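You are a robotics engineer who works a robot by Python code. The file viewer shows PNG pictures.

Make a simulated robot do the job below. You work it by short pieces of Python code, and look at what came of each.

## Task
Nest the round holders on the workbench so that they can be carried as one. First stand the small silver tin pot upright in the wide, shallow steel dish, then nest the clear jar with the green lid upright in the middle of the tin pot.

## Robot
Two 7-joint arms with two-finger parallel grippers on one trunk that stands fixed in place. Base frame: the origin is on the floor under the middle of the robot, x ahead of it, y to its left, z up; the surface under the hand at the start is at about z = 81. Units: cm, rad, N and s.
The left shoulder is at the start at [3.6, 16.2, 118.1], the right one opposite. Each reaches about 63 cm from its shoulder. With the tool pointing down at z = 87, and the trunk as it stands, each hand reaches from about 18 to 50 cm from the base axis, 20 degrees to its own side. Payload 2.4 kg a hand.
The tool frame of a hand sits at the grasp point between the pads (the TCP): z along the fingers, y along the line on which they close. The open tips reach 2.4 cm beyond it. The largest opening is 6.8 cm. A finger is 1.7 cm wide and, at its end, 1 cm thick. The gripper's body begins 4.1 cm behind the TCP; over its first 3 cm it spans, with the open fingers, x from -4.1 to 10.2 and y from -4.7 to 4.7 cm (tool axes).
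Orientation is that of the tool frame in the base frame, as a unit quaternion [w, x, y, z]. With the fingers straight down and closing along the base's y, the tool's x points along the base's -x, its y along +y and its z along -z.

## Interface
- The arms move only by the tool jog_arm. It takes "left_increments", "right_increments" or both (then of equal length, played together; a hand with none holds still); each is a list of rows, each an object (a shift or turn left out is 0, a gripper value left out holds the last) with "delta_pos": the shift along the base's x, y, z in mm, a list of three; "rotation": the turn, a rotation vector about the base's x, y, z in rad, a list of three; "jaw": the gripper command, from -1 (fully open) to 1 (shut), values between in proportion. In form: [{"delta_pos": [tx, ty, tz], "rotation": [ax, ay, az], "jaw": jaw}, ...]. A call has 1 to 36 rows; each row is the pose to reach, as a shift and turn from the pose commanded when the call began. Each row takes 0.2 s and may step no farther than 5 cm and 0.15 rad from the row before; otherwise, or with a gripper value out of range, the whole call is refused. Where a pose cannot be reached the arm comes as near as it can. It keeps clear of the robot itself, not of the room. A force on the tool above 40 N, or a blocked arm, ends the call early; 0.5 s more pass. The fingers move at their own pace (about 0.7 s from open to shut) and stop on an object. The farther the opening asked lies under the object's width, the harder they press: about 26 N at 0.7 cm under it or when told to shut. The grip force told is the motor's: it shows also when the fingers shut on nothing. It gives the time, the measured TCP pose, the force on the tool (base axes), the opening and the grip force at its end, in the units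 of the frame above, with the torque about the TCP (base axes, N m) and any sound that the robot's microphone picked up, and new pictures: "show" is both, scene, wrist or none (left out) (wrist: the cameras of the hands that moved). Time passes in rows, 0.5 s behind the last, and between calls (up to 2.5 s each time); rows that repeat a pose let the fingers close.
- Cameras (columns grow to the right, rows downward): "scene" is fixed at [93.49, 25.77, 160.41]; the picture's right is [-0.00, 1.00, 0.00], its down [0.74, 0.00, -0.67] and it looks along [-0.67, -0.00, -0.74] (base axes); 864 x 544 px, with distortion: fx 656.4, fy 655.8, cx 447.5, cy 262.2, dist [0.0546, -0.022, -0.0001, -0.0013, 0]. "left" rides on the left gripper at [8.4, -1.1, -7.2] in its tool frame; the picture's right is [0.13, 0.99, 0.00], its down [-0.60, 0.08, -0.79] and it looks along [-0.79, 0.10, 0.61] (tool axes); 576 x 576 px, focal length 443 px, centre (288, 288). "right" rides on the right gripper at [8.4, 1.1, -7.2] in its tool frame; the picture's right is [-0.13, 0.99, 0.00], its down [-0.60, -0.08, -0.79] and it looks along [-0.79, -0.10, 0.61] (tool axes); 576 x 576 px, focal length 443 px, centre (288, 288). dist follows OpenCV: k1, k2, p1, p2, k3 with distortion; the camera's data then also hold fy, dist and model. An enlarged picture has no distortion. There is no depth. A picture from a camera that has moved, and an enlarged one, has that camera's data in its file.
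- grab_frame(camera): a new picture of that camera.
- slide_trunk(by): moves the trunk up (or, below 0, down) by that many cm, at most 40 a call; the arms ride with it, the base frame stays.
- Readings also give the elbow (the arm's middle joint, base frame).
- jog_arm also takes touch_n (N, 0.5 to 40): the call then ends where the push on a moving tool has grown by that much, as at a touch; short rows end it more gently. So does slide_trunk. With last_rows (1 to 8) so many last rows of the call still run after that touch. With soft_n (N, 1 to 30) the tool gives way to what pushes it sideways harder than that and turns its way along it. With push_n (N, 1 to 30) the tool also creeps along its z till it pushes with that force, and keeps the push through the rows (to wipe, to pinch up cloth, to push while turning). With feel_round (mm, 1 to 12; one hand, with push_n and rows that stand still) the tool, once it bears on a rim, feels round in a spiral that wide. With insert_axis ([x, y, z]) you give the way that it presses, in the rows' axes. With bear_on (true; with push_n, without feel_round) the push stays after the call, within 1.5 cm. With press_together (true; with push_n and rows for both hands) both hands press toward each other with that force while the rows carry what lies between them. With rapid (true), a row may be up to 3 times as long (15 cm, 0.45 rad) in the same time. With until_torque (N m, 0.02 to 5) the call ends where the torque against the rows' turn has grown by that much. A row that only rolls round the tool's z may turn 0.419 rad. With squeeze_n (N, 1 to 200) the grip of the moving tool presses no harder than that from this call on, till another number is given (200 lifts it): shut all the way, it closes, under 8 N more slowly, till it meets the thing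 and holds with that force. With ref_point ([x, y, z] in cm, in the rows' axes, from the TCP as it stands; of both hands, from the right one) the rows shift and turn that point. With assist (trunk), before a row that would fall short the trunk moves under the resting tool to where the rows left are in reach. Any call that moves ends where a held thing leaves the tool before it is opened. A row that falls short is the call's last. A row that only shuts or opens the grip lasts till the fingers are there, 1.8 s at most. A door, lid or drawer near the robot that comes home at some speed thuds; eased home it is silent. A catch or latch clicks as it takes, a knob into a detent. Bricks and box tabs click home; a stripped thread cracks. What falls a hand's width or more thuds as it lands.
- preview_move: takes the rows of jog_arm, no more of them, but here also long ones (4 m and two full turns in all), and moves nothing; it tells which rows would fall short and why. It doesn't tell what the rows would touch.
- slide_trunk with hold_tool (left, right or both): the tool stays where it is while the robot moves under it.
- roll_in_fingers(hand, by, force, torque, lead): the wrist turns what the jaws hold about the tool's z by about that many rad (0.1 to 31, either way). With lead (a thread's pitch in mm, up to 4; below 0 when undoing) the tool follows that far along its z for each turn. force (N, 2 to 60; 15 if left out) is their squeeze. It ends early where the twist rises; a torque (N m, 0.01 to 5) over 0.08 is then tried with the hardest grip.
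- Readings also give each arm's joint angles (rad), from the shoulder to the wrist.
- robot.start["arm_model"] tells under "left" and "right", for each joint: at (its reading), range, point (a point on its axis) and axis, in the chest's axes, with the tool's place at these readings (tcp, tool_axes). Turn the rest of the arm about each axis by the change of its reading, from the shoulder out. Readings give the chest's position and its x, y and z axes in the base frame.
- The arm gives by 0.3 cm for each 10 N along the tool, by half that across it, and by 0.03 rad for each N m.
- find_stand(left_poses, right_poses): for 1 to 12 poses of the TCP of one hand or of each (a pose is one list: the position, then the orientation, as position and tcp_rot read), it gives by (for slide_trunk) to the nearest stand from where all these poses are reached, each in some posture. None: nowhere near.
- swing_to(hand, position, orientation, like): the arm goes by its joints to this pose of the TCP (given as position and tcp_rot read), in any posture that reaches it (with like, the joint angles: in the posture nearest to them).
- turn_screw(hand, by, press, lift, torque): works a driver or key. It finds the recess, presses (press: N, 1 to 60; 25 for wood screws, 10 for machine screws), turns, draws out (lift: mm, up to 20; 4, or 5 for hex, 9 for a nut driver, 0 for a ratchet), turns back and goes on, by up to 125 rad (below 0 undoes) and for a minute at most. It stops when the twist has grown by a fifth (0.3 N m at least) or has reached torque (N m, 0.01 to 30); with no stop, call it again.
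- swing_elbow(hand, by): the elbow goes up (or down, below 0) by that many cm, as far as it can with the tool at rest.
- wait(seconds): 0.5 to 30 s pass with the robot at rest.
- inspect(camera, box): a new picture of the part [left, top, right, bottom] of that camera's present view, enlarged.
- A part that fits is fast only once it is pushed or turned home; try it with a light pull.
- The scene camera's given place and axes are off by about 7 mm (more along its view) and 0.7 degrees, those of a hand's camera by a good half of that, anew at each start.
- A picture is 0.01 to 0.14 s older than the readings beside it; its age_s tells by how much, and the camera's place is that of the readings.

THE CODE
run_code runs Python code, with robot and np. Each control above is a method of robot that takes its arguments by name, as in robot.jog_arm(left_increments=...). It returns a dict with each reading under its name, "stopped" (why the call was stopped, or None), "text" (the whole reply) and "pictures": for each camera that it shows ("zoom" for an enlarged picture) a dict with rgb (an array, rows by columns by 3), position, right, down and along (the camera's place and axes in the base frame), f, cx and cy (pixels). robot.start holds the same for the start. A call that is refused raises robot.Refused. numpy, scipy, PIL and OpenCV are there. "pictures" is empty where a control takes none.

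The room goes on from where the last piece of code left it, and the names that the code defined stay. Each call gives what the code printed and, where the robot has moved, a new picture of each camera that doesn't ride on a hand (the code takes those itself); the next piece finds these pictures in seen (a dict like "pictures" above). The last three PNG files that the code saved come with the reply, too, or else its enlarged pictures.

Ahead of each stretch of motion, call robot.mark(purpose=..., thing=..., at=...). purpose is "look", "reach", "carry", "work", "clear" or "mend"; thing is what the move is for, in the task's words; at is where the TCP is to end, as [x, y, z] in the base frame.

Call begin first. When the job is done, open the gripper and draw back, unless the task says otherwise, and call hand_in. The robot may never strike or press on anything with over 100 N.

Request:
begin()

```text
The code runs in /workdir/runs/start0.
clock: 0.0
left_position: [29.58, 30.54, 109.81]
left_tcp_rot: [0.0, 0.0, 1.0, -0.001]
left_wrist_force: [0.3, -0.8, -0.1]
left_torque: [-0.02, 0.01, -0.01]
left_opening: 6.79
left_gripper_force: 0.0
left_joint angles: [-0.18, 1.927, 0.363, 1.944, 1.925, -1.532, 0.476]
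left_elbow: [8.19, 37.98, 126.54]
right_position: [37.74, 1.09, 110.02]
right_tcp_rot: [-0.001, 0.0, 1.0, -0.001]
right_wrist_force: [0.4, -0.8, -0.1]
right_torque: [-0.02, -0.01, 0.01]
right_opening: 6.81
right_gripper_force: 0.1
right_joint angles: [1.737, 0.192, -1.347, 1.391, -1.518, 1.826, -1.923]
right_elbow: [27.52, -18.49, 121.02]
trunk travel left (down, up): [-39.5, 45.5]
chest position: [2.23, 0.36, 118.23]
chest axes: [[0.9976, 0.0003, -0.0699], [-0.0004, 1.0, -0.002], [0.0699, 0.0021, 0.9976]]
at 0 s; pictures: scene
```

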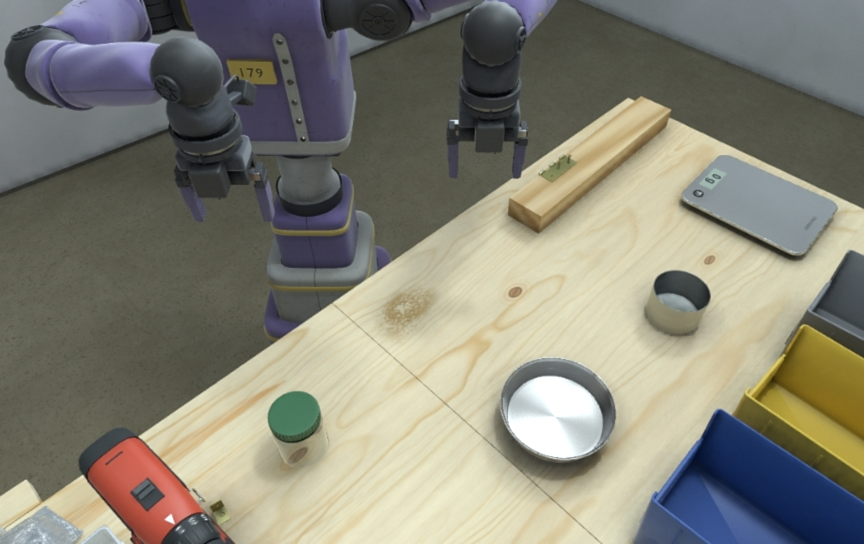

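```python
from PIL import Image
import cv2
print(robot.start.keys())
print(robot.start['arm_model'])
def save(p,name):
    Image.fromarray(p['rgb']).save(name)
def meta(p):
    return {k:v for k,v in p.items() if k!='rgb'}
sc=robot.start['pictures']['scene']; print(meta(sc))
Z={}
for n,b in dict(jar=[240,375,360,485],dish=[485,340,630,480],pot=[625,250,730,350]).items():
    r=robot.inspect(camera='scene',box=b); Z[n]=r['pictures']['zoom']; save(Z[n],n+'.png'); print(meta(Z[n]),Z[n]['rgb'].shape)
```

```text
dict_keys(['stopped', 'text', 'clock', 'left_position', 'left_tcp_rot', 'left_wrist_force', 'left_torque', 'left_opening', 'left_gripper_force', 'left_joint angles', 'left_elbow', 'right_position', 'right_tcp_rot', 'right_wrist_force', 'right_torque', 'right_opening', 'right_gripper_force', 'right_joint angles', 'right_elbow', 'trunk travel left (down, up)', 'chest position', 'chest axes', 'pictures', 'arm_model'])
{'left': {'at': [-0.17959, 1.92754, 0.36233, 1.94412, 1.9258, -1.5324, 0.47578], 'range': [[-1.15192, 2.96706], [-0.40143, 2.56563], [-2.56563, 2.56563], [0.03491, 2.51327], [-2.86234, 2.86234], [-2.00713, 2.00713], [-3.00197, 3.00197]], 'point': [[1.47, 9.87, 0.03], [1.46, 15.98, 0.04], [1.9, 22.7, 2.52], [5.48, 38.06, 8.74], [12.85, 36.99, 9.93], [26.2, 30.13, 10.33], [26.61, 30.15, 4.84]], 'axis': [[0.0001, -1.0, -0.002], [0.9847, 0.0005, -0.1742], [-0.0607, -0.9363, -0.3458], [0.1964, 0.3285, -0.9239], [-0.8891, 0.4569, -0.0265], [-0.4559, -0.8893, -0.0369], [-0.0745, -0.0032, 0.9972]], 'slides': [False, False, False, False, False, False, False], 'tcp': [27.43, 30.18, -6.23], 'tool_axes': [[-0.9972, -0.0008, -0.0745], [-0.001, 1.0, 0.0031], [0.0745, 0.0032, -0.9972]]}, 'right': {'at': [1.73643, 0.19146, -1.3467, 1.3919, -1.51809, 1.82492, -1.92335], 'range':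 [[-1.15192, 2.96706], [-0.40143, 2.56563], [-2.56563, 2.56563], [0.03491, 2.51327], [-2.86234, 2.86234], [-2.00713, 2.00713], [-3.00197, 3.00197]], 'point': [[1.47, -10.35, -0.01], [1.47, -16.46, -0.03], [8.41, -17.83, 1.16], [24.99, -18.51, 4.6], [29.65, -13.04, 6.87], [34.38, 0.59, 11.04], [34.78, 0.6, 5.56]], 'axis': [[0.0001, -1.0, -0.002], [0.1693, 0.002, -0.9856], [0.9676, -0.1905, 0.1658], [-0.2067, -0.2201, 0.9533], [0.315, 0.9075, 0.2778], [-0.9359, 0.3457, -0.0679], [0.0734, 0.0028, -0.9973]], 'slides': [False, False, False, False, False, False, False], 'tcp': [35.59, 0.63, -5.51], 'tool_axes': [[-0.9973, 0.0004, -0.0734], [0.0002, 1.0, 0.0028], [0.0734, 0.0028, -0.9973]]}}
{'position': array([ 93.49,  25.77, 160.41]), 'right': array([-0.0021,  1.    ,  0.    ]), 'down': array([ 0.7404,  0.0015, -0.6722]), 'along': array([-0.6722, -0.0014, -0.7404]), 'f': 656.4, 'cx': 447.5, 'cy': 262.2, 'fy': 655.8, 'dist': array([ 0.0546, -0.022 , -0.0001, -0.0013,  0.    ]), 'model': 'radial', 'age_s': 0.029}
{'position': array([ 93.49,  25.77, 160.41]), 'right': array([-0.0021,  1.    ,  0.    ]), 'down': array([ 0.7404,  0.0015, -0.6722]), 'along': array([-0.6722, -0.0014, -0.7404]), 'f': 3264.8, 'cx': 1159.7, 'cy': -557.6, 'age_s': 0.029} (544, 864, 3)
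{'position': array([ 93.49,  25.77, 160.41]), 'right': array([-0.0021,  1.    ,  0.    ]), 'down': array([ 0.7404,  0.0015, -0.6722]), 'along': array([-0.6722, -0.0014, -0.7404]), 'f': 2565.8, 'cx': 3.4, 'cy': -303.4, 'age_s': 0.029} (544, 864, 3)
{'position': array([ 93.49,  25.77, 160.41]), 'right': array([-0.0021,  1.    ,  0.    ]), 'down': array([ 0.7404,  0.0015, -0.6722]), 'along': array([-0.6722, -0.0014, -0.7404]), 'f': 3584.0, 'cx': -816.6, 'cy': 66.1, 'age_s': 0.029} (544, 864, 3)
at 0 s; pictures: jar.png, dish.png, pot.png
```

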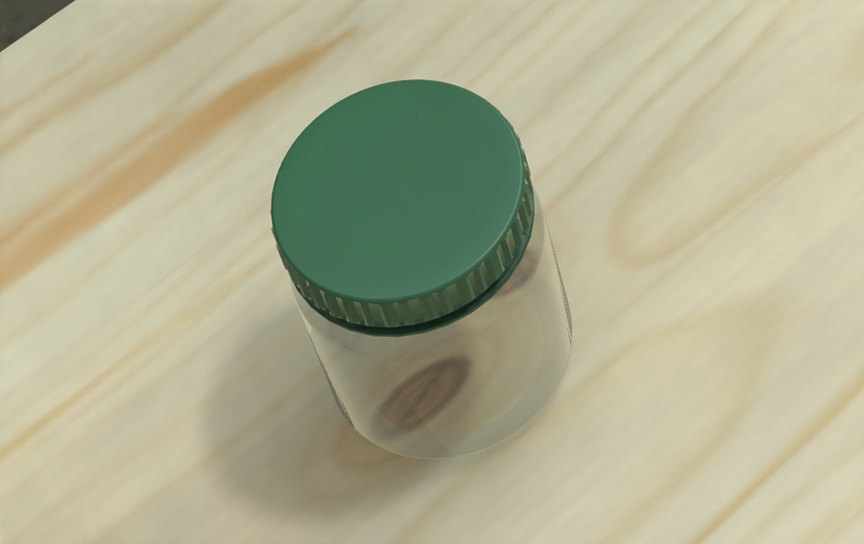

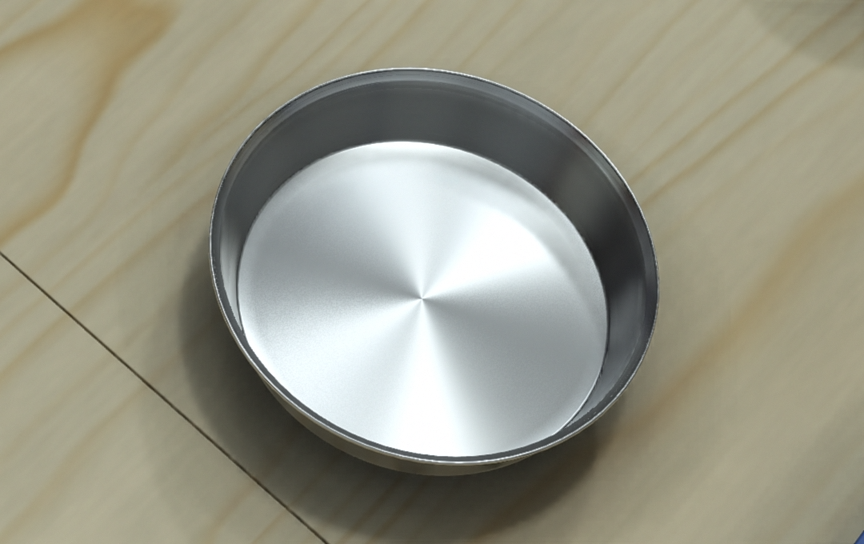

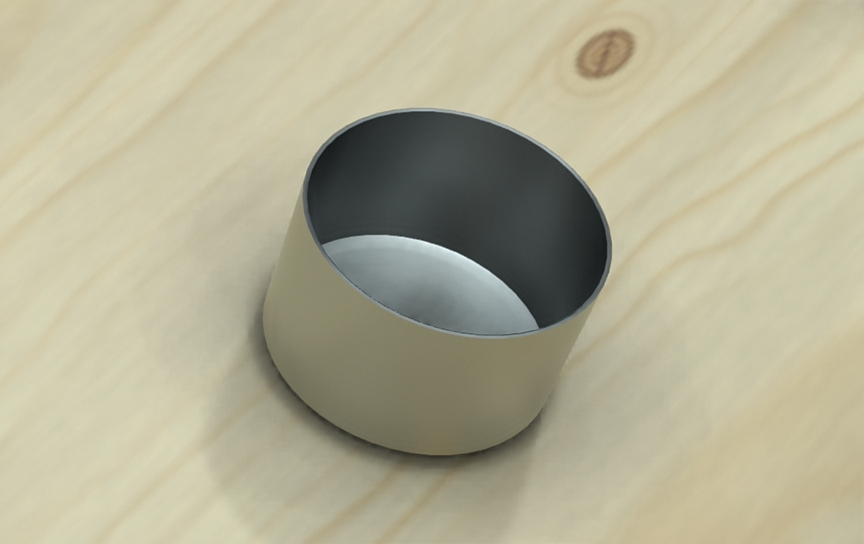

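```python
L0=robot.grab_frame(camera='left')['pictures']['left']; R0=robot.grab_frame(camera='right')['pictures']['right']
save(L0,'L0.png'); save(R0,'R0.png'); print(meta(L0)); print(meta(R0))
def ray(p,u,v):
    if 'dist' in p:
        K=np.array([[p['f'],0,p['cx']],[0,p.get('fy',p['f']),p['cy']],[0,0,1]])
        x,y=cv2.undistortPoints(np.array([[[u,v]]],float),K,np.array(p['dist']))[0,0]
    else:
        x,y=(u-p['cx'])/p['f'],(v-p['cy'])/p['f']
    d=np.array(p['along'])+x*np.array(p['right'])+y*np.array(p['down'])
    return d/np.linalg.norm(d)
def onz(p,u,v,z):
    d=ray(p,u,v); o=np.array(p['position']); return o+d*(z-o[2])/d[2]
def proj(p,P):
    P=np.atleast_2d(P)-np.array(p['position'])
    c=np.stack([P@p['right'],P@p['down'],P@p['along']],1)
    if 'dist' in p:
        K=np.array([[p['f'],0,p['cx']],[0,p.get('fy',p['f']),p['cy']],[0,0,1]])
        return cv2.projectPoints(c,np.zeros(3),np.zeros(3),K,np.array(p['dist']))[0][:,0]
    return np.stack([p['cx']+p['f']*c[:,0]/c[:,2],p['cy']+p['f']*c[:,1]/c[:,2]],1)
print(onz(Z['dish'],421,297,81.2), onz(Z['pot'],405,345,81), onz(Z['jar'],455,360,81))
```

```text
{'position': array([ 21.17,  29.67, 116.89]), 'right': array([-0.1299,  0.9916, -0.0015]), 'down': array([0.6051, 0.0805, 0.7921]), 'along': array([ 0.7855,  0.102 , -0.6104]), 'f': 443.0, 'cx': 288.0, 'cy': 288.0, 'age_s': 0.04}
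{'position': array([ 29.4 ,   2.14, 117.11]), 'right': array([ 0.13  ,  0.9915, -0.0012]), 'down': array([ 0.6047, -0.0783,  0.7926]), 'along': array([ 0.7858, -0.1039, -0.6097]), 'f': 443.0, 'cx': 288.0, 'cy': 288.0, 'age_s': 0.028}
[49.43435763 40.0385703  81.2       ] [31.85212776 59.78606558 81.        ] [53.87154473  7.24244027 81.        ]
at 0 s; pictures: L0.png, R0.png
```

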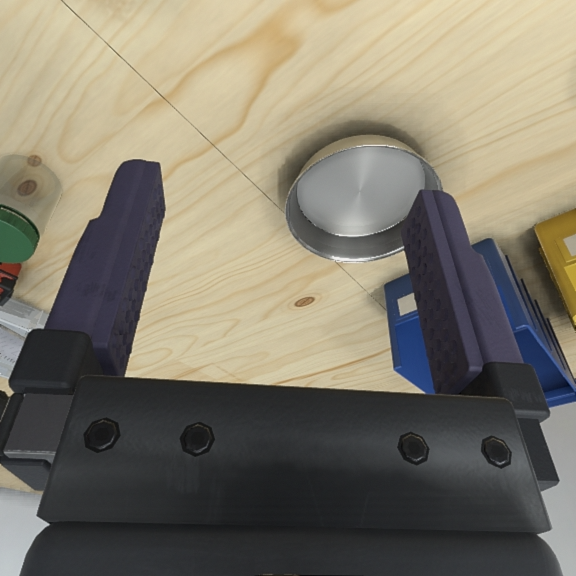

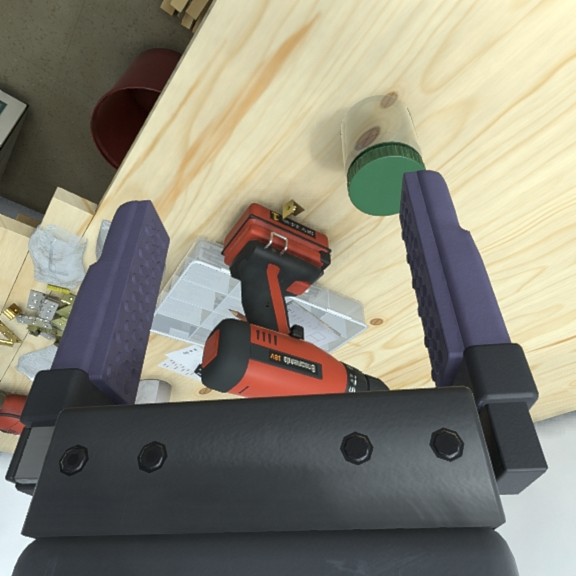

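```python
ZL=robot.inspect(camera='left',box=[270,110,460,290])['pictures']['zoom']; save(ZL,'ZL.png'); print(meta(ZL))
ZR=robot.inspect(camera='right',box=[305,75,465,235])['pictures']['zoom']; save(ZR,'ZR.png'); print(meta(ZR))
ZL2=robot.inspect(camera='left',box=[0,135,140,275])['pictures']['zoom']; save(ZL2,'ZL2.png'); print(meta(ZL2))
```

```text
{'position': array([ 21.17,  29.67, 116.89]), 'right': array([-0.1299,  0.9916, -0.0015]), 'down': array([0.6051, 0.0805, 0.7921]), 'along': array([ 0.7855,  0.102 , -0.6104]), 'f': 1343.1, 'cx': 54.6, 'cy': 554.8, 'age_s': 0.04}
{'position': array([ 29.4 ,   2.14, 117.11]), 'right': array([ 0.13  ,  0.9915, -0.0012]), 'down': array([ 0.6047, -0.0783,  0.7926]), 'along': array([ 0.7858, -0.1039, -0.6097]), 'f': 1594.9, 'cx': -61.2, 'cy': 766.8, 'age_s': 0.028}
{'position': array([ 21.17,  29.67, 116.89]), 'right': array([-0.1299,  0.9916, -0.0015]), 'down': array([0.6051, 0.0805, 0.7921]), 'along': array([ 0.7855,  0.102 , -0.6104]), 'f': 1822.7, 'cx': 1184.9, 'cy': 629.5, 'age_s': 0.04}
at 0 s; pictures: ZL.png, ZR.png, ZL2.png
```

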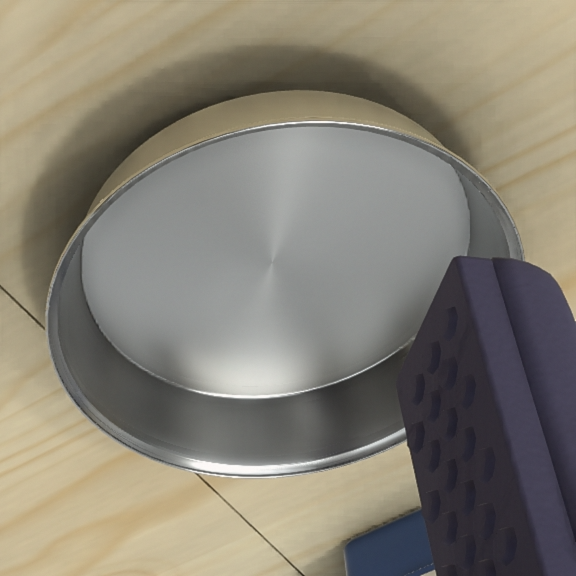

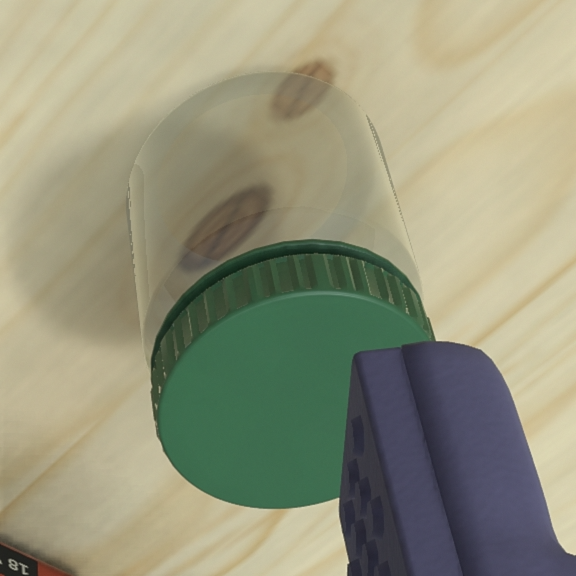

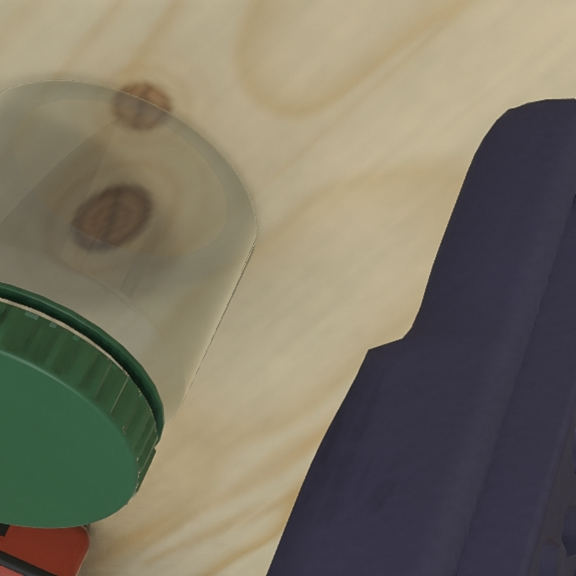

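```python
from scipy.optimize import least_squares
def tri(obs):
    A=np.zeros((3,3));b=np.zeros(3)
    for p,u,v in obs:
        d=ray(p,u,v);M=np.eye(3)-np.outer(d,d);A+=M;b+=M@np.array(p['position'])
    X=np.linalg.solve(A,b)
    return X.round(2),[round(float(np.linalg.norm(np.cross(X-p['position'],ray(p,u,v)))),2) for p,u,v in obs]
print('dish centre',tri([(Z['dish'],421,297),(ZL,272,262)]))
print('knot',tri([(Z['jar'],424,396),(ZR,227,227),(ZL2,112,217)]), tri([(ZR,227,227),(ZL2,112,217)]))
print('knot2',tri([(ZR,303,89),(ZL2,142,105)]))
print('knot3',tri([(R0,376,322),(L0,305,301)]))
def circ(p,pts,z):
    P=np.array([onz(p,u,v,z)[:2] for u,v in pts])
    r=least_squares(lambda q:np.linalg.norm(P-q[:2],axis=1)-q[2],[*P.mean(0),3])
    return r.x.round(2),np.abs(r.fun).max().round(2)
potrim=[(303,200),(320,147),(365,116),(420,108),(500,122),(570,167),(605,217),(612,255),(590,307),(540,334),(490,338),(420,324),(350,285),(315,240)]
potbot=[(263,320),(275,367),(320,415),(380,446),(440,456),(500,445),(535,420)]
for z in [80.5,81,81.5]: print('potbot',z,circ(Z['pot'],potbot,z))
for z in [85,85.5,86,86.5,87]: print('potrim',z,circ(Z['pot'],potrim,z))
dishrim=[(209,250),(230,165),(300,95),(405,68),(500,85),(600,150),(650,235),(659,290),(635,375),(560,441),(450,463),(350,440),(270,383),(225,315)]
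dishrimL=[(45,320),(62,255),(120,188),(200,143),(315,121),(400,131),(470,168),(522,245),(390,447),(260,477),(150,459),(75,400)]
for z in [83.5,84,84.5,85]: print('dishrim',z,circ(Z['dish'],dishrim,z),circ(ZL,dishrimL,z))
lid=[(272,205),(290,148),(340,100),(415,80),(480,97),(515,140),(523,180),(505,237),(450,284),(380,301),(320,288),(283,250)]
lidR=[(159,415),(180,362),(240,312),(320,292),(385,305),(335,499),(275,508),(210,492),(172,460)]
for z in [88,88.5,89,89.5,90]: print('lid',z,circ(Z['jar'],lid,z),circ(ZR,lidR,z))
jb=[(357,432),(395,453),(440,459),(500,443),(550,400),(571,350)]
jbR=[(133,165),(160,120),(210,85),(270,71),(330,83),(365,112)]
for z in [80.5,81,81.5]: print('jarbot',z,circ(Z['jar'],jb,z),circ(ZR,jbR,z))
```

```text
dish centre (array([49.6 , 40.32, 81.64]), [0.36, 0.36])
knot (array([54.66,  6.47, 80.43]), [0.05, 0.07, 0.1]) (array([54.84,  6.43, 80.21]), [0.03, 0.03])
knot2 (array([51.24,  8.23, 80.14]), [0.02, 0.02])
knot3 (array([-186.16,  -13.42,  262.1 ]), [8.88, 8.88])
potbot 80.5 (array([31.3 , 60.11,  4.01]), np.float64(0.03))
potbot 81 (array([31.69, 59.9 ,  3.98]), np.float64(0.03))
potbot 81.5 (array([32.07, 59.68,  3.96]), np.float64(0.03))
potrim 85 (array([30.63, 60.47,  4.11]), np.float64(0.05))
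potrim 85.5 (array([31.05, 60.24,  4.08]), np.float64(0.05))
potrim 86 (array([31.47, 60.01,  4.05]), np.float64(0.05))
potrim 86.5 (array([31.88, 59.78,  4.03]), np.float64(0.05))
potrim 87 (array([32.3 , 59.55,  4.  ]), np.float64(0.05))
dishrim 83.5 (array([49.11, 40.19,  7.52]), np.float64(0.04)) (array([50.64, 41.08,  7.8 ]), np.float64(0.08))
dishrim 84 (array([49.4 , 40.1 ,  7.47]), np.float64(0.04)) (array([50.19, 40.91,  7.69]), np.float64(0.08))
dishrim 84.5 (array([49.69, 40.01,  7.42]), np.float64(0.04)) (array([49.75, 40.74,  7.57]), np.float64(0.08))
dishrim 85 (array([49.97, 39.91,  7.37]), np.float64(0.04)) (array([49.31, 40.57,  7.45]), np.float64(0.08))
lid 88 (array([52.78,  6.79,  3.08]), np.float64(0.05)) (array([54.46,  7.19,  3.16]), np.float64(0.04))
lid 88.5 (array([53.06,  6.92,  3.06]), np.float64(0.05)) (array([54.03,  7.11,  3.11]), np.float64(0.04))
lid 89 (array([53.34,  7.05,  3.04]), np.float64(0.05)) (array([53.6 ,  7.02,  3.05]), np.float64(0.04))
lid 89.5 (array([53.62,  7.18,  3.02]), np.float64(0.05)) (array([53.17,  6.93,  3.  ]), np.float64(0.04))
lid 90 (array([53.9 ,  7.31,  3.  ]), np.float64(0.05)) (array([52.74,  6.85,  2.94]), np.float64(0.04))
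jarbot 80.5 (array([53.19,  6.96,  3.2 ]), np.float64(0.02)) (array([53.65,  7.03,  3.25]), np.float64(0.02))
jarbot 81 (array([53.44,  7.08,  3.18]), np.float64(0.02)) (array([53.32,  6.97,  3.2 ]), np.float64(0.02))
jarbot 81.5 (array([53.69,  7.2 ,  3.16]), np.float64(0.02)) (array([52.99,  6.9 ,  3.16]), np.float64(0.02))
at 0 s; pictures: none, as the robot has not moved
```

```python
from scipy.spatial.transform import Rotation as Rot
def q2R(q): return Rot.from_quat([q[1],q[2],q[3],q[0]])
def R2q(R):
    q=R.as_quat(); return [float(q[3]),float(q[0]),float(q[1]),float(q[2])]
Rd=q2R([0,0,1,0])
def ori(yaw,tilt,side=0):
    # yaw about z (deg), tilt: fingers lean outward (+x before yaw), side: fingers lean toward +y before yaw
    return Rot.from_euler('z',yaw,degrees=True)*Rot.from_euler('y',-tilt,degrees=True)*Rot.from_euler('x',side,degrees=True)*Rd
print(ori(0,30).as_matrix().round(2))
for uv in [(45,500),(333,304),(630,98),(864,212)]: print('edge',onz(sc,*uv,81).round(1))
for uv in [(717,410),(655,495),(803,325),(750,392),(850,252)]: print('bins',onz(sc,*uv,90).round(1))
def fs(poses):
    try:
        r=robot.find_stand(left_poses=[list(map(float,p))+R2q(R) for p,R in poses]); return r['text']
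    except robot.Refused as e: return str(e)
for t in [0,15,25,35]:
    print(t,'jar',fs([([53.4,7,88],ori(-10,t))]))
    print(t,'jar in dish',fs([([49.6,40.3,88.5],ori(25,t)),([49.6,40.3,96],ori(25,t))]))
    print(t,'pot',fs([([35,57.7,86],ori(57,t))]))
```

```text
[[-0.87  0.    0.5 ]
 [ 0.    1.    0.  ]
 [-0.5   0.   -0.87]]
edge [ 60.4 -22.9  81. ]
edge [30.1  8.  81. ]
edge [-25.2  63.8  81. ]
edge [ 9.5 97.5 81. ]
bins [53.3 57.9 90. ]
bins [63.7 48.3 90. ]
bins [40.7 72.5 90. ]
bins [50.8 62.5 90. ]
bins [27.5 83.9 90. ]
0 jar by: None
0 jar in dish by: None
0 pot by: None
15 jar by: -20.0
15 jar in dish by: None
15 pot by: None
25 jar by: -20.0
25 jar in dish by: None
25 pot by: -20.0
35 jar by: -20.0
35 jar in dish by: -20.0
35 pot by: -20.0
at 0 s; pictures: scene
```

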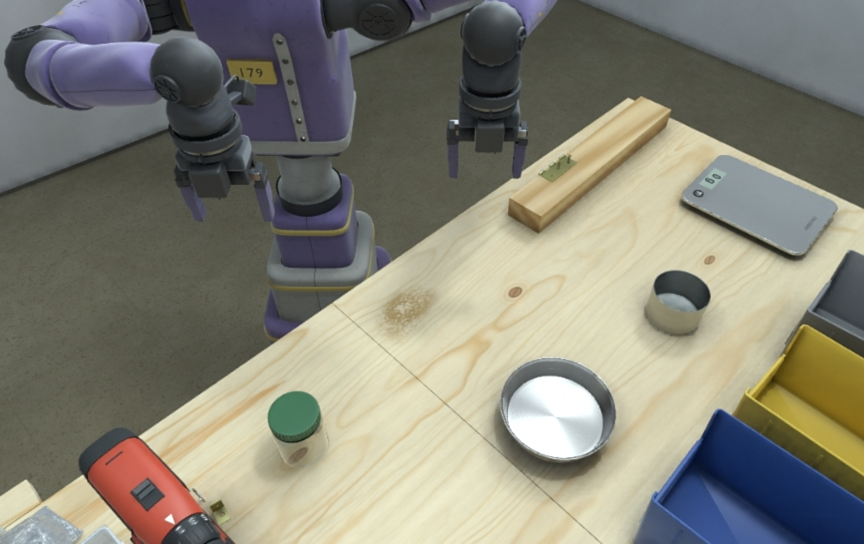

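```python
AM=robot.start['arm_model']
def fk(hand,q,cp,ca):
    m=AM[hand]; R=np.eye(3); t=np.zeros(3); pts=[]
    for i in range(7):
        p=np.array(m['point'][i]); a=np.array(m['axis'][i]); a=a/np.linalg.norm(a)
        pts.append(R@p+t)
        Ri=Rot.from_rotvec(a*(q[i]-m['at'][i])).as_matrix()
        t=t+R@(p-Ri@p); R=R@Ri
    C=np.array(ca).T
    P=C@(R@np.array(m['tcp'])+t)+cp
    Rt=C@R@np.array(m['tool_axes']).T
    return P,Rt,[C@p+cp for p in pts]
S=robot.start; cp0=np.array(S['chest position']); ca0=np.array(S['chest axes'])
for h in ['left','right']:
    P,Rt,pts=fk(h,S[h+'_joint angles'],cp0,ca0); print(P,S[h+'_position']); print(np.round(pts,1))
def ik(hand,P,R,cp,q0):
    rg=np.array(AM[hand]['range'])
    def f(q):
        p,r,_=fk(hand,q,cp,ca0)
        return np.r_[p-P,20*Rot.from_matrix(r@R.as_matrix().T).as_rotvec(),0.15*(q-q0)]
    r=least_squares(f,np.clip(q0,rg[:,0]+.03,rg[:,1]-.03),bounds=(rg[:,0]+.02,rg[:,1]-.02))
    return r.x,np.linalg.norm(r.fun[:6])
q0=np.array(S['left_joint angles'])
for dz in [-10,-14,-18]:
  for t in [28,33,38,45]:
    out=[]
    for n,P,y in [('pot',[35,57.7,86],53),('potdish',[51.5,36.8,86.3],23),('jar',[52.8,7.1,89.3],-10),('jardish',[49.1,40,89.7],27),('up',[49.1,40,97],27)]:
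        q,e=ik('left',np.array(P),ori(y,t),cp0+[0,0,dz],q0); out.append(f'{n} e={e:.2f} q4={q[3]:.2f} q6={q[5]:.2f}')
    print(dz,t,' | '.join(out))
```

```text
[ 29.16325038  30.53886057 110.03555725] [29.58, 30.54, 109.81]
[[  3.7  10.2 118.1]
 [  3.7  16.3 118.1]
 [  4.3  23.1 120.6]
 [  8.3  38.4 126.5]
 [ 15.7  37.4 127.2]
 [ 29.1  30.5 126.6]
 [ 29.1  30.5 121.1]]
[ 37.36982202   0.94462237 110.25785828] [37.74, 1.09, 110.02]
[[  3.7 -10.  118.1]
 [  3.7 -16.1 118.1]
 [ 10.7 -17.5 118.8]
 [ 27.5 -18.1 121.1]
 [ 32.3 -12.7 123.1]
 [ 37.3   1.  126.9]
 [ 37.3   0.9 121.4]]
-10 28 pot e=0.01 q4=0.76 q6=-1.15 | potdish e=2.20 q4=1.05 q6=-0.43 | jar e=7.48 q4=1.61 q6=-0.62 | jardish e=0.01 q4=0.92 q6=-0.62 | up e=0.01 q4=0.92 q6=-0.90
-10 33 pot e=0.01 q4=0.91 q6=-1.07 | potdish e=1.63 q4=1.10 q6=-0.33 | jar e=6.98 q4=1.64 q6=-0.58 | jardish e=0.00 q4=1.06 q6=-0.59 | up e=0.00 q4=1.07 q6=-0.78
-10 38 pot e=0.01 q4=1.03 q6=-0.99 | potdish e=1.20 q4=1.14 q6=-0.25 | jar e=6.57 q4=1.67 q6=-0.55 | jardish e=0.00 q4=1.16 q6=-0.50 | up e=0.00 q4=1.19 q6=-0.69
-10 45 pot e=0.01 q4=1.15 q6=-0.89 | potdish e=0.89 q4=1.22 q6=-0.22 | jar e=6.19 q4=1.70 q6=-0.52 | jardish e=0.01 q4=1.28 q6=-0.52 | up e=0.00 q4=1.33 q6=-0.63
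-14 28 pot e=0.01 q4=0.83 q6=-1.27 | potdish e=0.60 q4=0.91 q6=-0.61 | jar e=6.29 q4=1.57 q6=-0.74 | jardish e=0.01 q4=0.94 q6=-0.81 | up e=0.01 q4=0.85 q6=-1.01
-14 33 pot e=0.01 q4=0.99 q6=-1.19 | potdish e=0.01 q4=0.97 q6=-0.53 | jar e=5.68 q4=1.60 q6=-0.69 | jardish e=0.00 q4=1.08 q6=-0.69 | up e=0.00 q4=1.02 q6=-0.89
-14 38 pot e=0.01 q4=1.10 q6=-1.10 | potdish e=0.00 q4=1.09 q6=-0.50 | jar e=5.15 q4=1.63 q6=-0.65 | jardish e=0.00 q4=1.19 q6=-0.60 | up e=0.00 q4=1.16 q6=-0.79
-14 45 pot e=0.01 q4=1.23 q6=-0.97 | potdish e=0.01 q4=1.22 q6=-0.46 | jar e=4.60 q4=1.67 q6=-0.61 | jardish e=0.00 q4=1.32 q6=-0.58 | up e=0.00 q4=1.31 q6=-0.70
-18 28 pot e=0.01 q4=0.85 q6=-1.39 | potdish e=0.01 q4=0.83 q6=-0.83 | jar e=5.56 q4=1.53 q6=-0.87 | jardish e=0.01 q4=0.91 q6=-0.92 | up e=0.01 q4=0.72 q6=-1.13
-18 33 pot e=0.01 q4=1.01 q6=-1.31 | potdish e=0.00 q4=0.99 q6=-0.71 | jar e=4.85 q4=1.56 q6=-0.82 | jardish e=0.00 q4=1.07 q6=-0.80 | up e=0.01 q4=0.93 q6=-1.00
-18 38 pot e=0.01 q4=1.13 q6=-1.22 | potdish e=0.00 q4=1.12 q6=-0.60 | jar e=4.21 q4=1.59 q6=-0.77 | jardish e=0.00 q4=1.19 q6=-0.70 | up e=0.00 q4=1.08 q6=-0.89
-18 45 pot e=0.01 q4=1.27 q6=-1.06 | potdish e=0.00 q4=1.26 q6=-0.55 | jar e=3.48 q4=1.63 q6=-0.72 | jardish e=0.00 q4=1.33 q6=-0.64 | up e=0.00 q4=1.25 q6=-0.78
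at 0 s; pictures: none, as the robot has not moved
```

```python
ZH=robot.inspect(camera='scene',box=[400,60,580,190])['pictures']['zoom']; save(ZH,'ZH.png')
ZH2=robot.inspect(camera='scene',box=[120,60,330,235])['pictures']['zoom']; save(ZH2,'ZH2.png')
for h,zz in [('left',ZH),('right',ZH2)]:
    P=np.array(S[h+'_position']);R=q2R(S[h+'_tcp_rot'])
    print(h,proj(zz,P+R.apply([[0,-3.4,2.4],[0,3.4,2.4]])))
```

```text
left [[303.89070935 454.17157276]
 [532.41496826 454.8242157 ]]
right [[369.8279477  471.33236526]
 [551.83768994 471.85092901]]
at 0 s; pictures: ZH.png, ZH2.png
```

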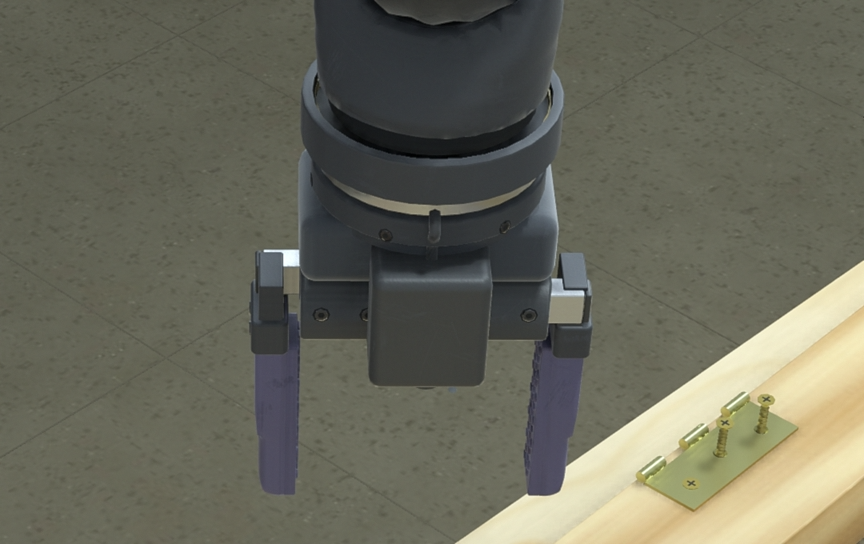

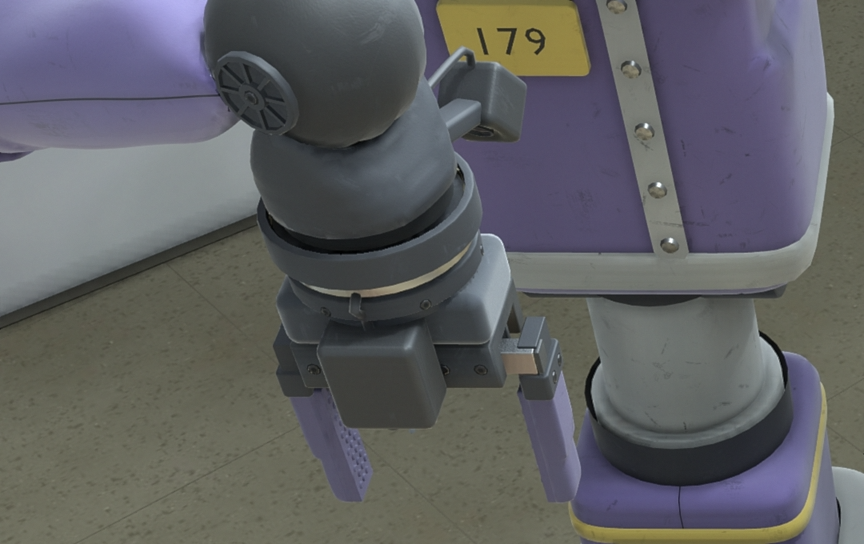

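```python
def tiles(cam,boxes):
    return [robot.inspect(camera=cam,box=b)['pictures']['zoom'] for b in boxes]
TS=tiles('scene',[[x,y,x+288,y+181] for x in (100,340,576) for y in (180,362)])
TL=tiles('left',[[0,0,300,300],[276,0,576,300],[130,100,430,400]])
TR=tiles('right',[[100,0,400,300],[276,0,576,300],[276,150,576,450]])
X0,X1,Y0,Y1,RES=10,85,-15,80,0.08
gx,gy=np.meshgrid(np.arange(X0,X1,RES),np.arange(Y0,Y1,RES),indexing='ij')
def ortho(ps,z=81):
    out=np.zeros(gx.shape+(3,),np.uint8)
    G=np.stack([gx.ravel(),gy.ravel(),np.full(gx.size,z)],1)
    for p in ps:
        uv=proj(p,G).astype(np.float32).reshape(gx.shape+(2,))
        h,w=p['rgb'].shape[:2]
        ok=(uv[...,0]>1)&(uv[...,0]<w-2)&(uv[...,1]>1)&(uv[...,1]<h-2)&(((G-p['position'])@p['along']).reshape(gx.shape)>0)
        im=cv2.remap(p['rgb'],uv[...,0]-.5,uv[...,1]-.5,cv2.INTER_LINEAR)
        out[ok]=im[ok]
    return out
OS,OL,OR=ortho(TS),ortho(TL),ortho(TR)
for n,o in [('OS',OS),('OL',OL),('OR',OR)]: Image.fromarray(o).save(n+'.png')
```

```text
at 0 s; pictures: OS.png, OL.png, OR.png
```

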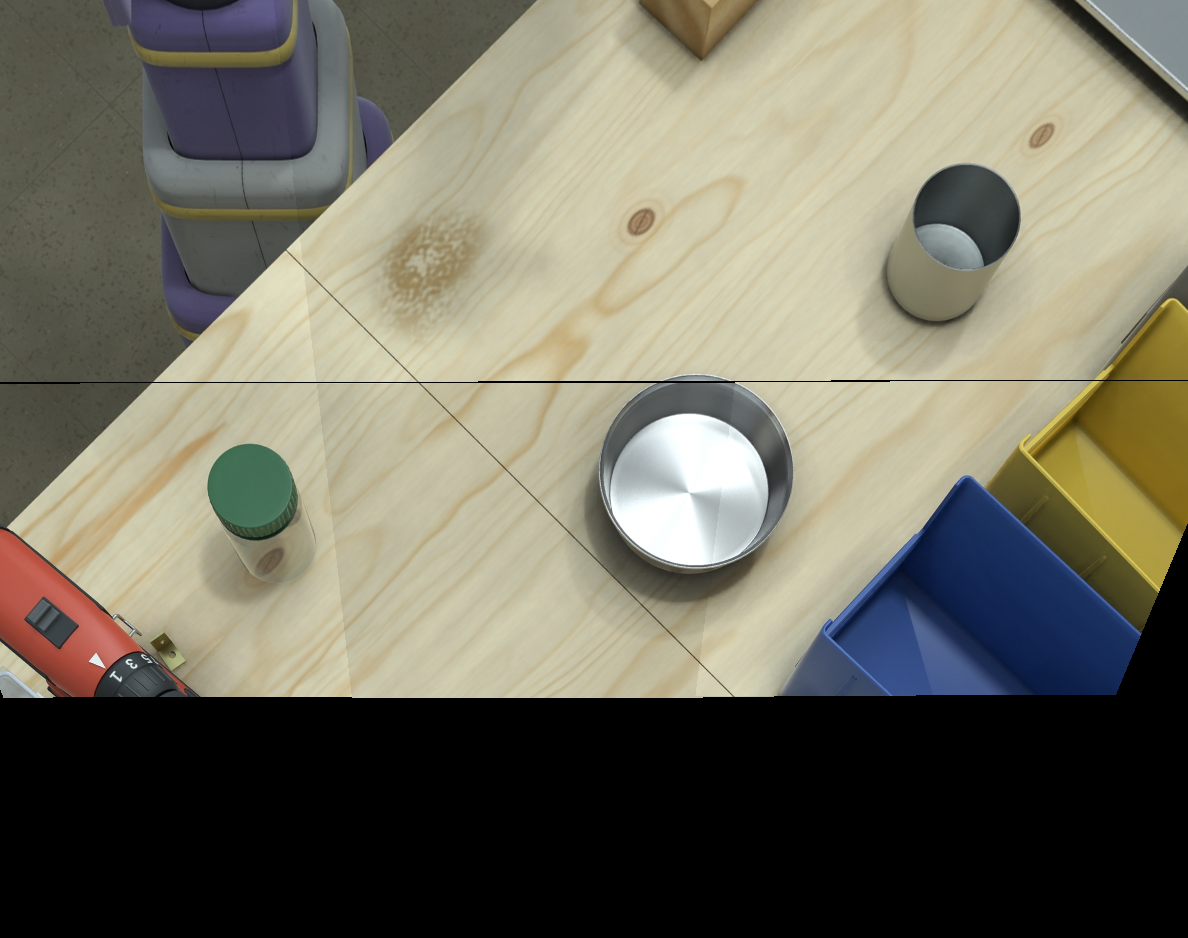

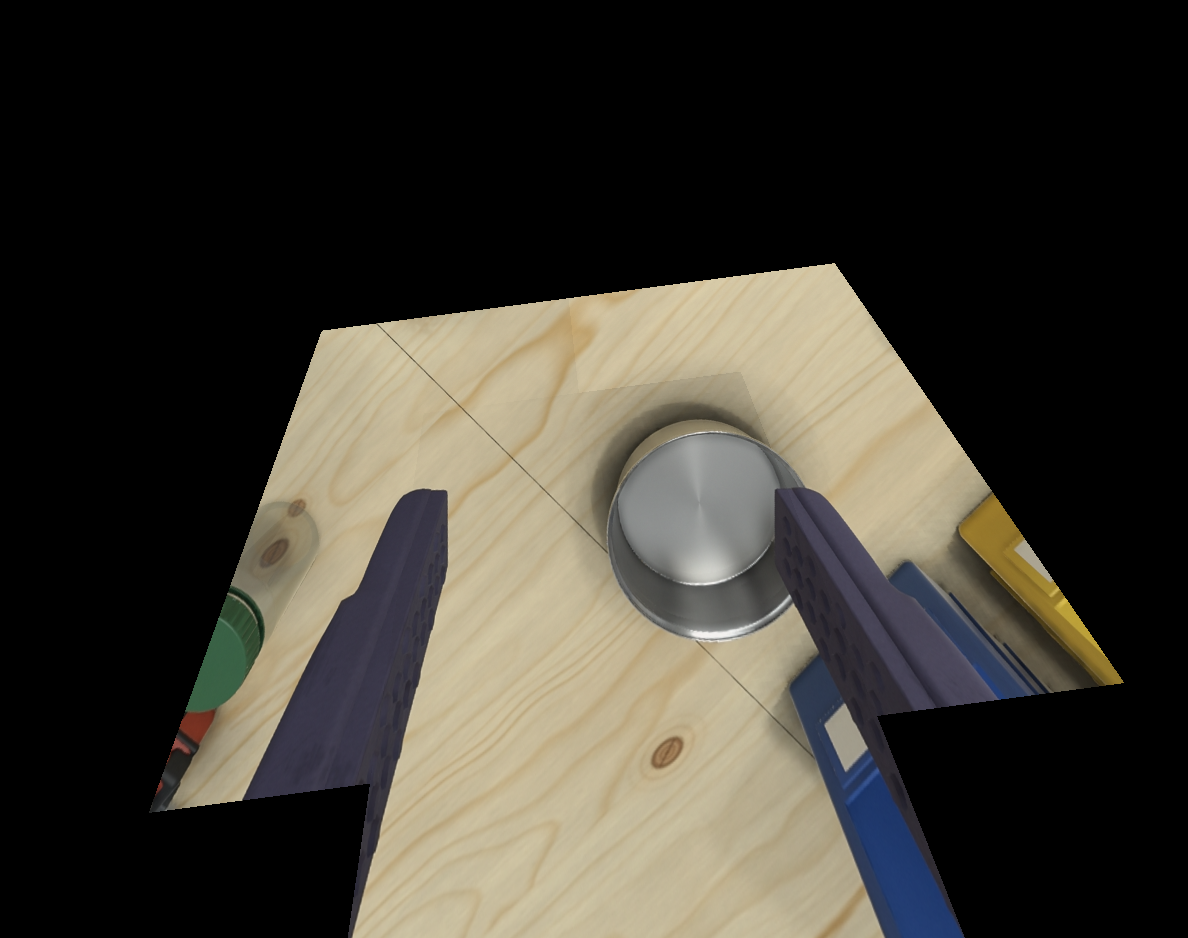

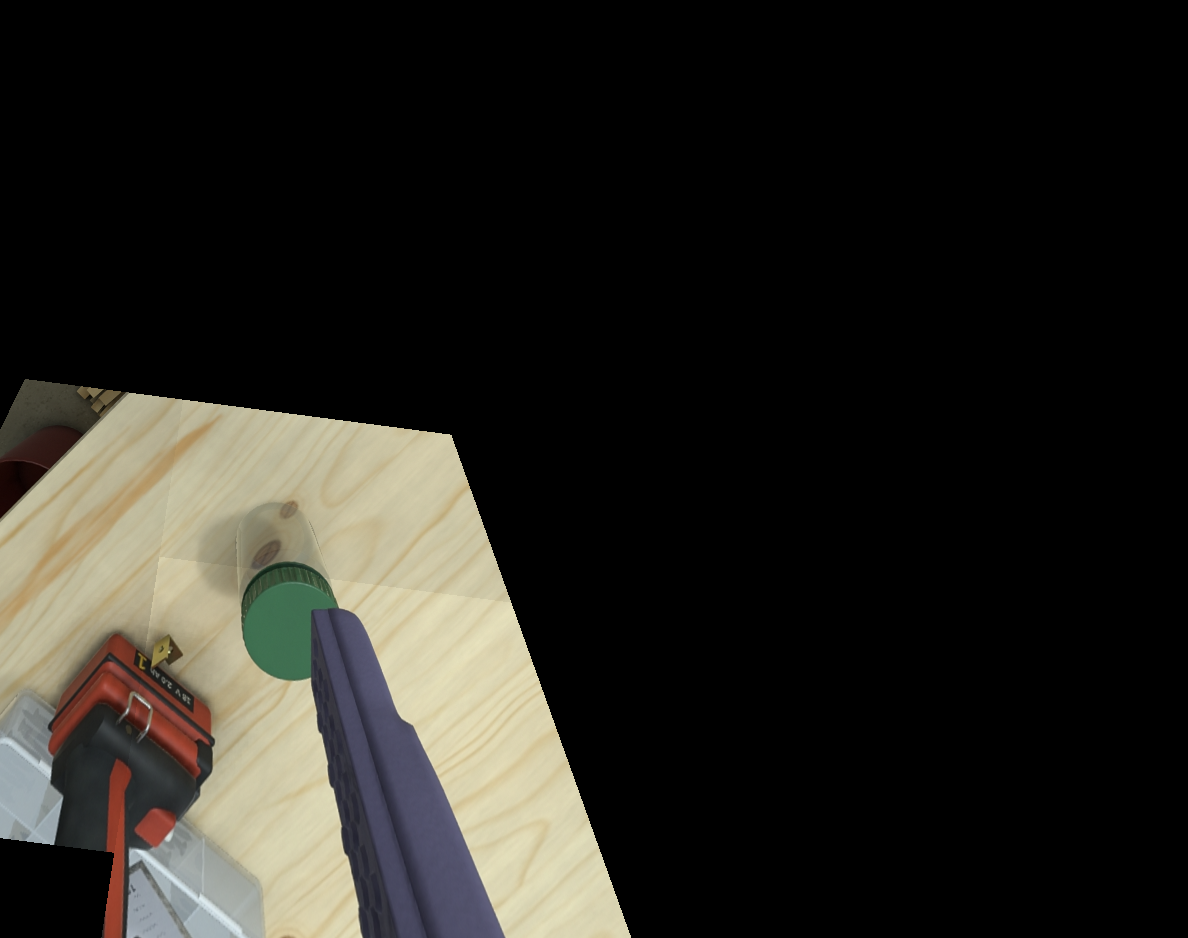

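```python
def feat(o):
    f=o.astype(np.float32)+1
    wood=(f[...,0]>140)&(f[...,1]>120)&(f[...,0]-f[...,2]>18)&(f[...,0]-f[...,2]<110)&(f[...,0]-f[...,1]<50)
    g=np.log(f[...,2]/f[...,0])
    w=wood.astype(np.float32)
    bl=lambda s:cv2.GaussianBlur(g*w,(0,0),s)/(cv2.GaussianBlur(w,(0,0),s)+1e-4)
    return ((bl(1.2)-bl(6))*w).astype(np.float32),wood
def match(A,B,h=32,s=22,step=24,z=81):
    fa,ma=feat(A);fb,mb=feat(B);out=[]
    for i in range(h+s,A.shape[0]-h-s,step):
        for j in range(h+s,A.shape[1]-h-s,step):
            if ma[i-h:i+h,j-h:j+h].mean()<.97 or mb[i-h-6:i+h+6,j-h-6:j+h+6].mean()<.97: continue
            c=cv2.matchTemplate(fb[i-h-s:i+h+s,j-h-s:j+h+s],fa[i-h:i+h,j-h:j+h],cv2.TM_CCOEFF_NORMED)
            a,b=np.unravel_index(c.argmax(),c.shape)
            if c[a,b]<.7 or min(a,b)<2 or max(a,b)>2*s-2: continue
            g=np.array([c[a+1,b]-c[a-1,b],c[a,b+1]-c[a,b-1]])/2
            hxy=(c[a+1,b+1]+c[a-1,b-1]-c[a+1,b-1]-c[a-1,b+1])/4
            H=-np.array([[c[a+1,b]+c[a-1,b]-2*c[a,b],hxy],[hxy,c[a,b+1]+c[a,b-1]-2*c[a,b]]])
            if np.linalg.eigvalsh(H)[0]<0.008: continue
            d=np.array([a-s,b-s])+np.linalg.solve(H,g)
            out.append(([X0+i*RES,Y0+j*RES,z],[X0+(i+d[0])*RES,Y0+(j+d[1])*RES,z]))
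    return np.array(out)
def corr(p,x,Rt=None):
    # x: 3 shift (cm), 3 rot (deg), in tool axes if Rt is given
    dt,dr=np.array(x[:3]),np.radians(x[3:6])
    if Rt is not None: dt,dr=Rt.apply(dt),Rt.apply(dr)
    R=Rot.from_rotvec(dr);q=dict(p);q['position']=p['position']+dt
    for k in('right','down','along'):q[k]=R.apply(p[k])
    return q
def rehit(p,x,Rt,P,z):
    dt,dr=np.array(x[:3]),np.radians(x[3:6])
    if Rt is not None: dt,dr=Rt.apply(dt),Rt.apply(dr)
    d=Rot.from_rotvec(dr).apply(P-p['position']);o=p['position']+dt
    return (o+d*((z-o[2])/d[:,2])[:,None])[:,:2]
RL0=q2R(S['left_tcp_rot']);RR0=q2R(S['right_tcp_rot'])
vS=(sc,0,None);vL=(L0,1,RL0);vR=(R0,2,RR0)
pairs=[(vS,vL,match(OS,OL)),(vS,vR,match(OS,OR)),(vL,vR,match(OL,OR))]
print([len(p[2]) for p in pairs])
FT=[robot.inspect(camera='scene',box=b)['pictures']['zoom'] for b in ([435,130,535,193],[180,170,280,233])]
save(FT[0],'a.png');save(FT[1],'b.png')
im=L0['rgb'].copy();im=cv2.resize(im,None,fx=2,fy=2,interpolation=cv2.INTER_CUBIC)
for s in(-1,1):
    pts=np.array(S['left_position'])+RL0.apply([[.85,s*3.395,-3],[.85,s*3.395,2.4],[-.85,s*3.395,2.4],[-.85,s*3.395,-3]])
    cv2.polylines(im,[(proj(L0,pts)*2).round().astype(np.int32)],False,(255,0,0),1)
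Image.fromarray(im).save('c.png')
```

```text
[34, 8, 14]
at 0 s; pictures: a.png, b.png, c.png
```

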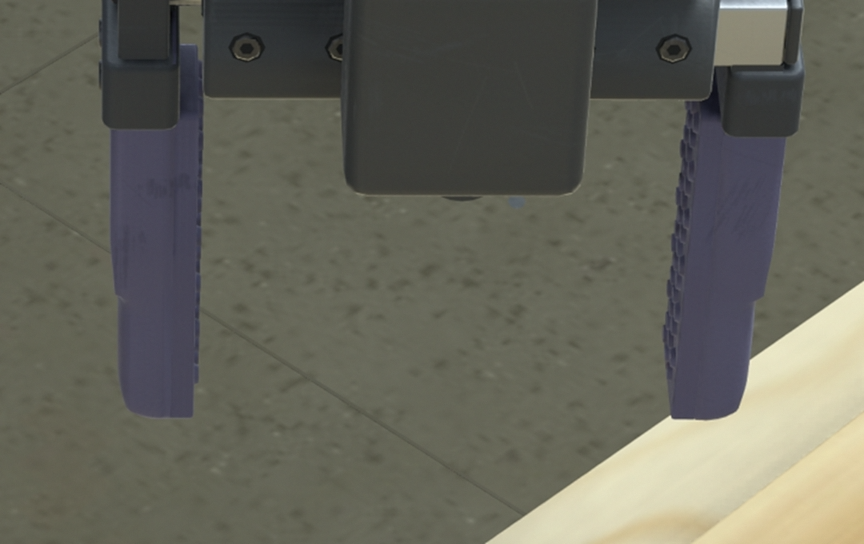

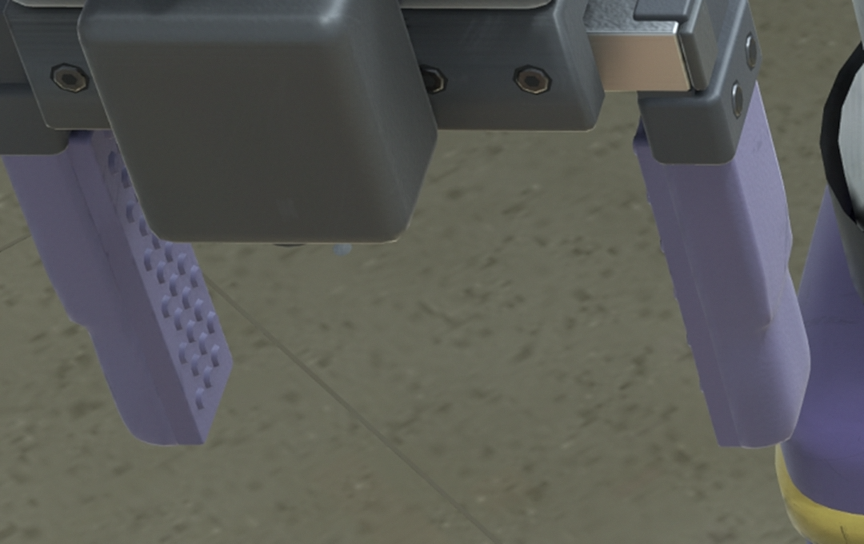

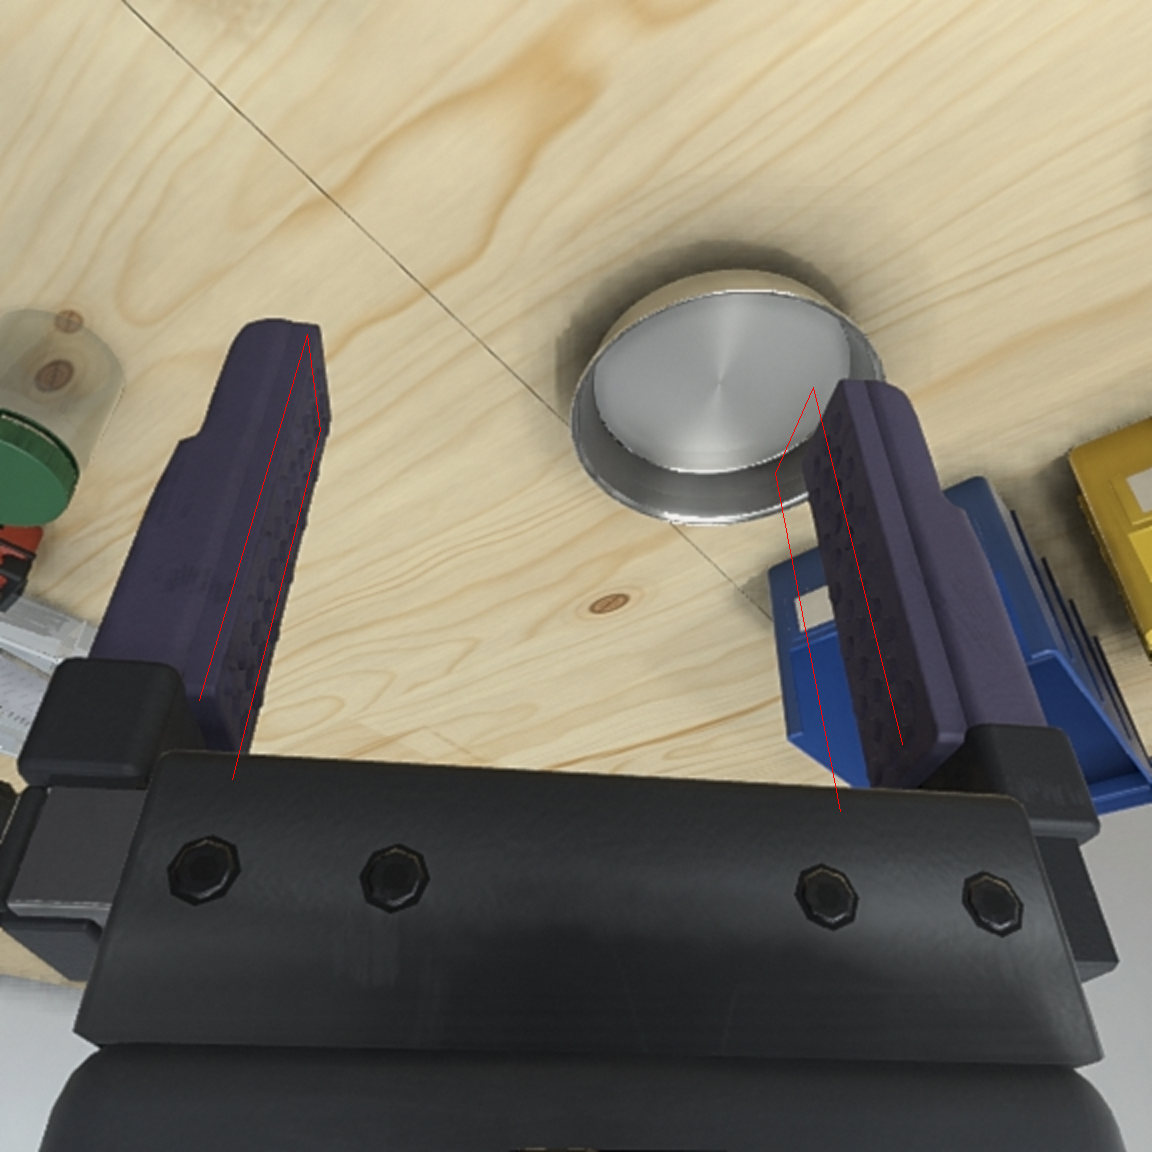

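```python
FL=tiles('left',[[110,145,200,235],[380,170,470,260]]);FR=tiles('right',[[110,180,200,270],[370,150,460,240]])
Image.fromarray(np.hstack([f['rgb'] for f in FL])).save('a.png');Image.fromarray(np.hstack([f['rgb'] for f in FR])).save('b.png')
Image.fromarray(cv2.resize(R0['rgb'],None,fx=2,fy=2,interpolation=cv2.INTER_CUBIC)).save('c.png')
```

```text
at 0 s; pictures: a.png, b.png, c.png
```

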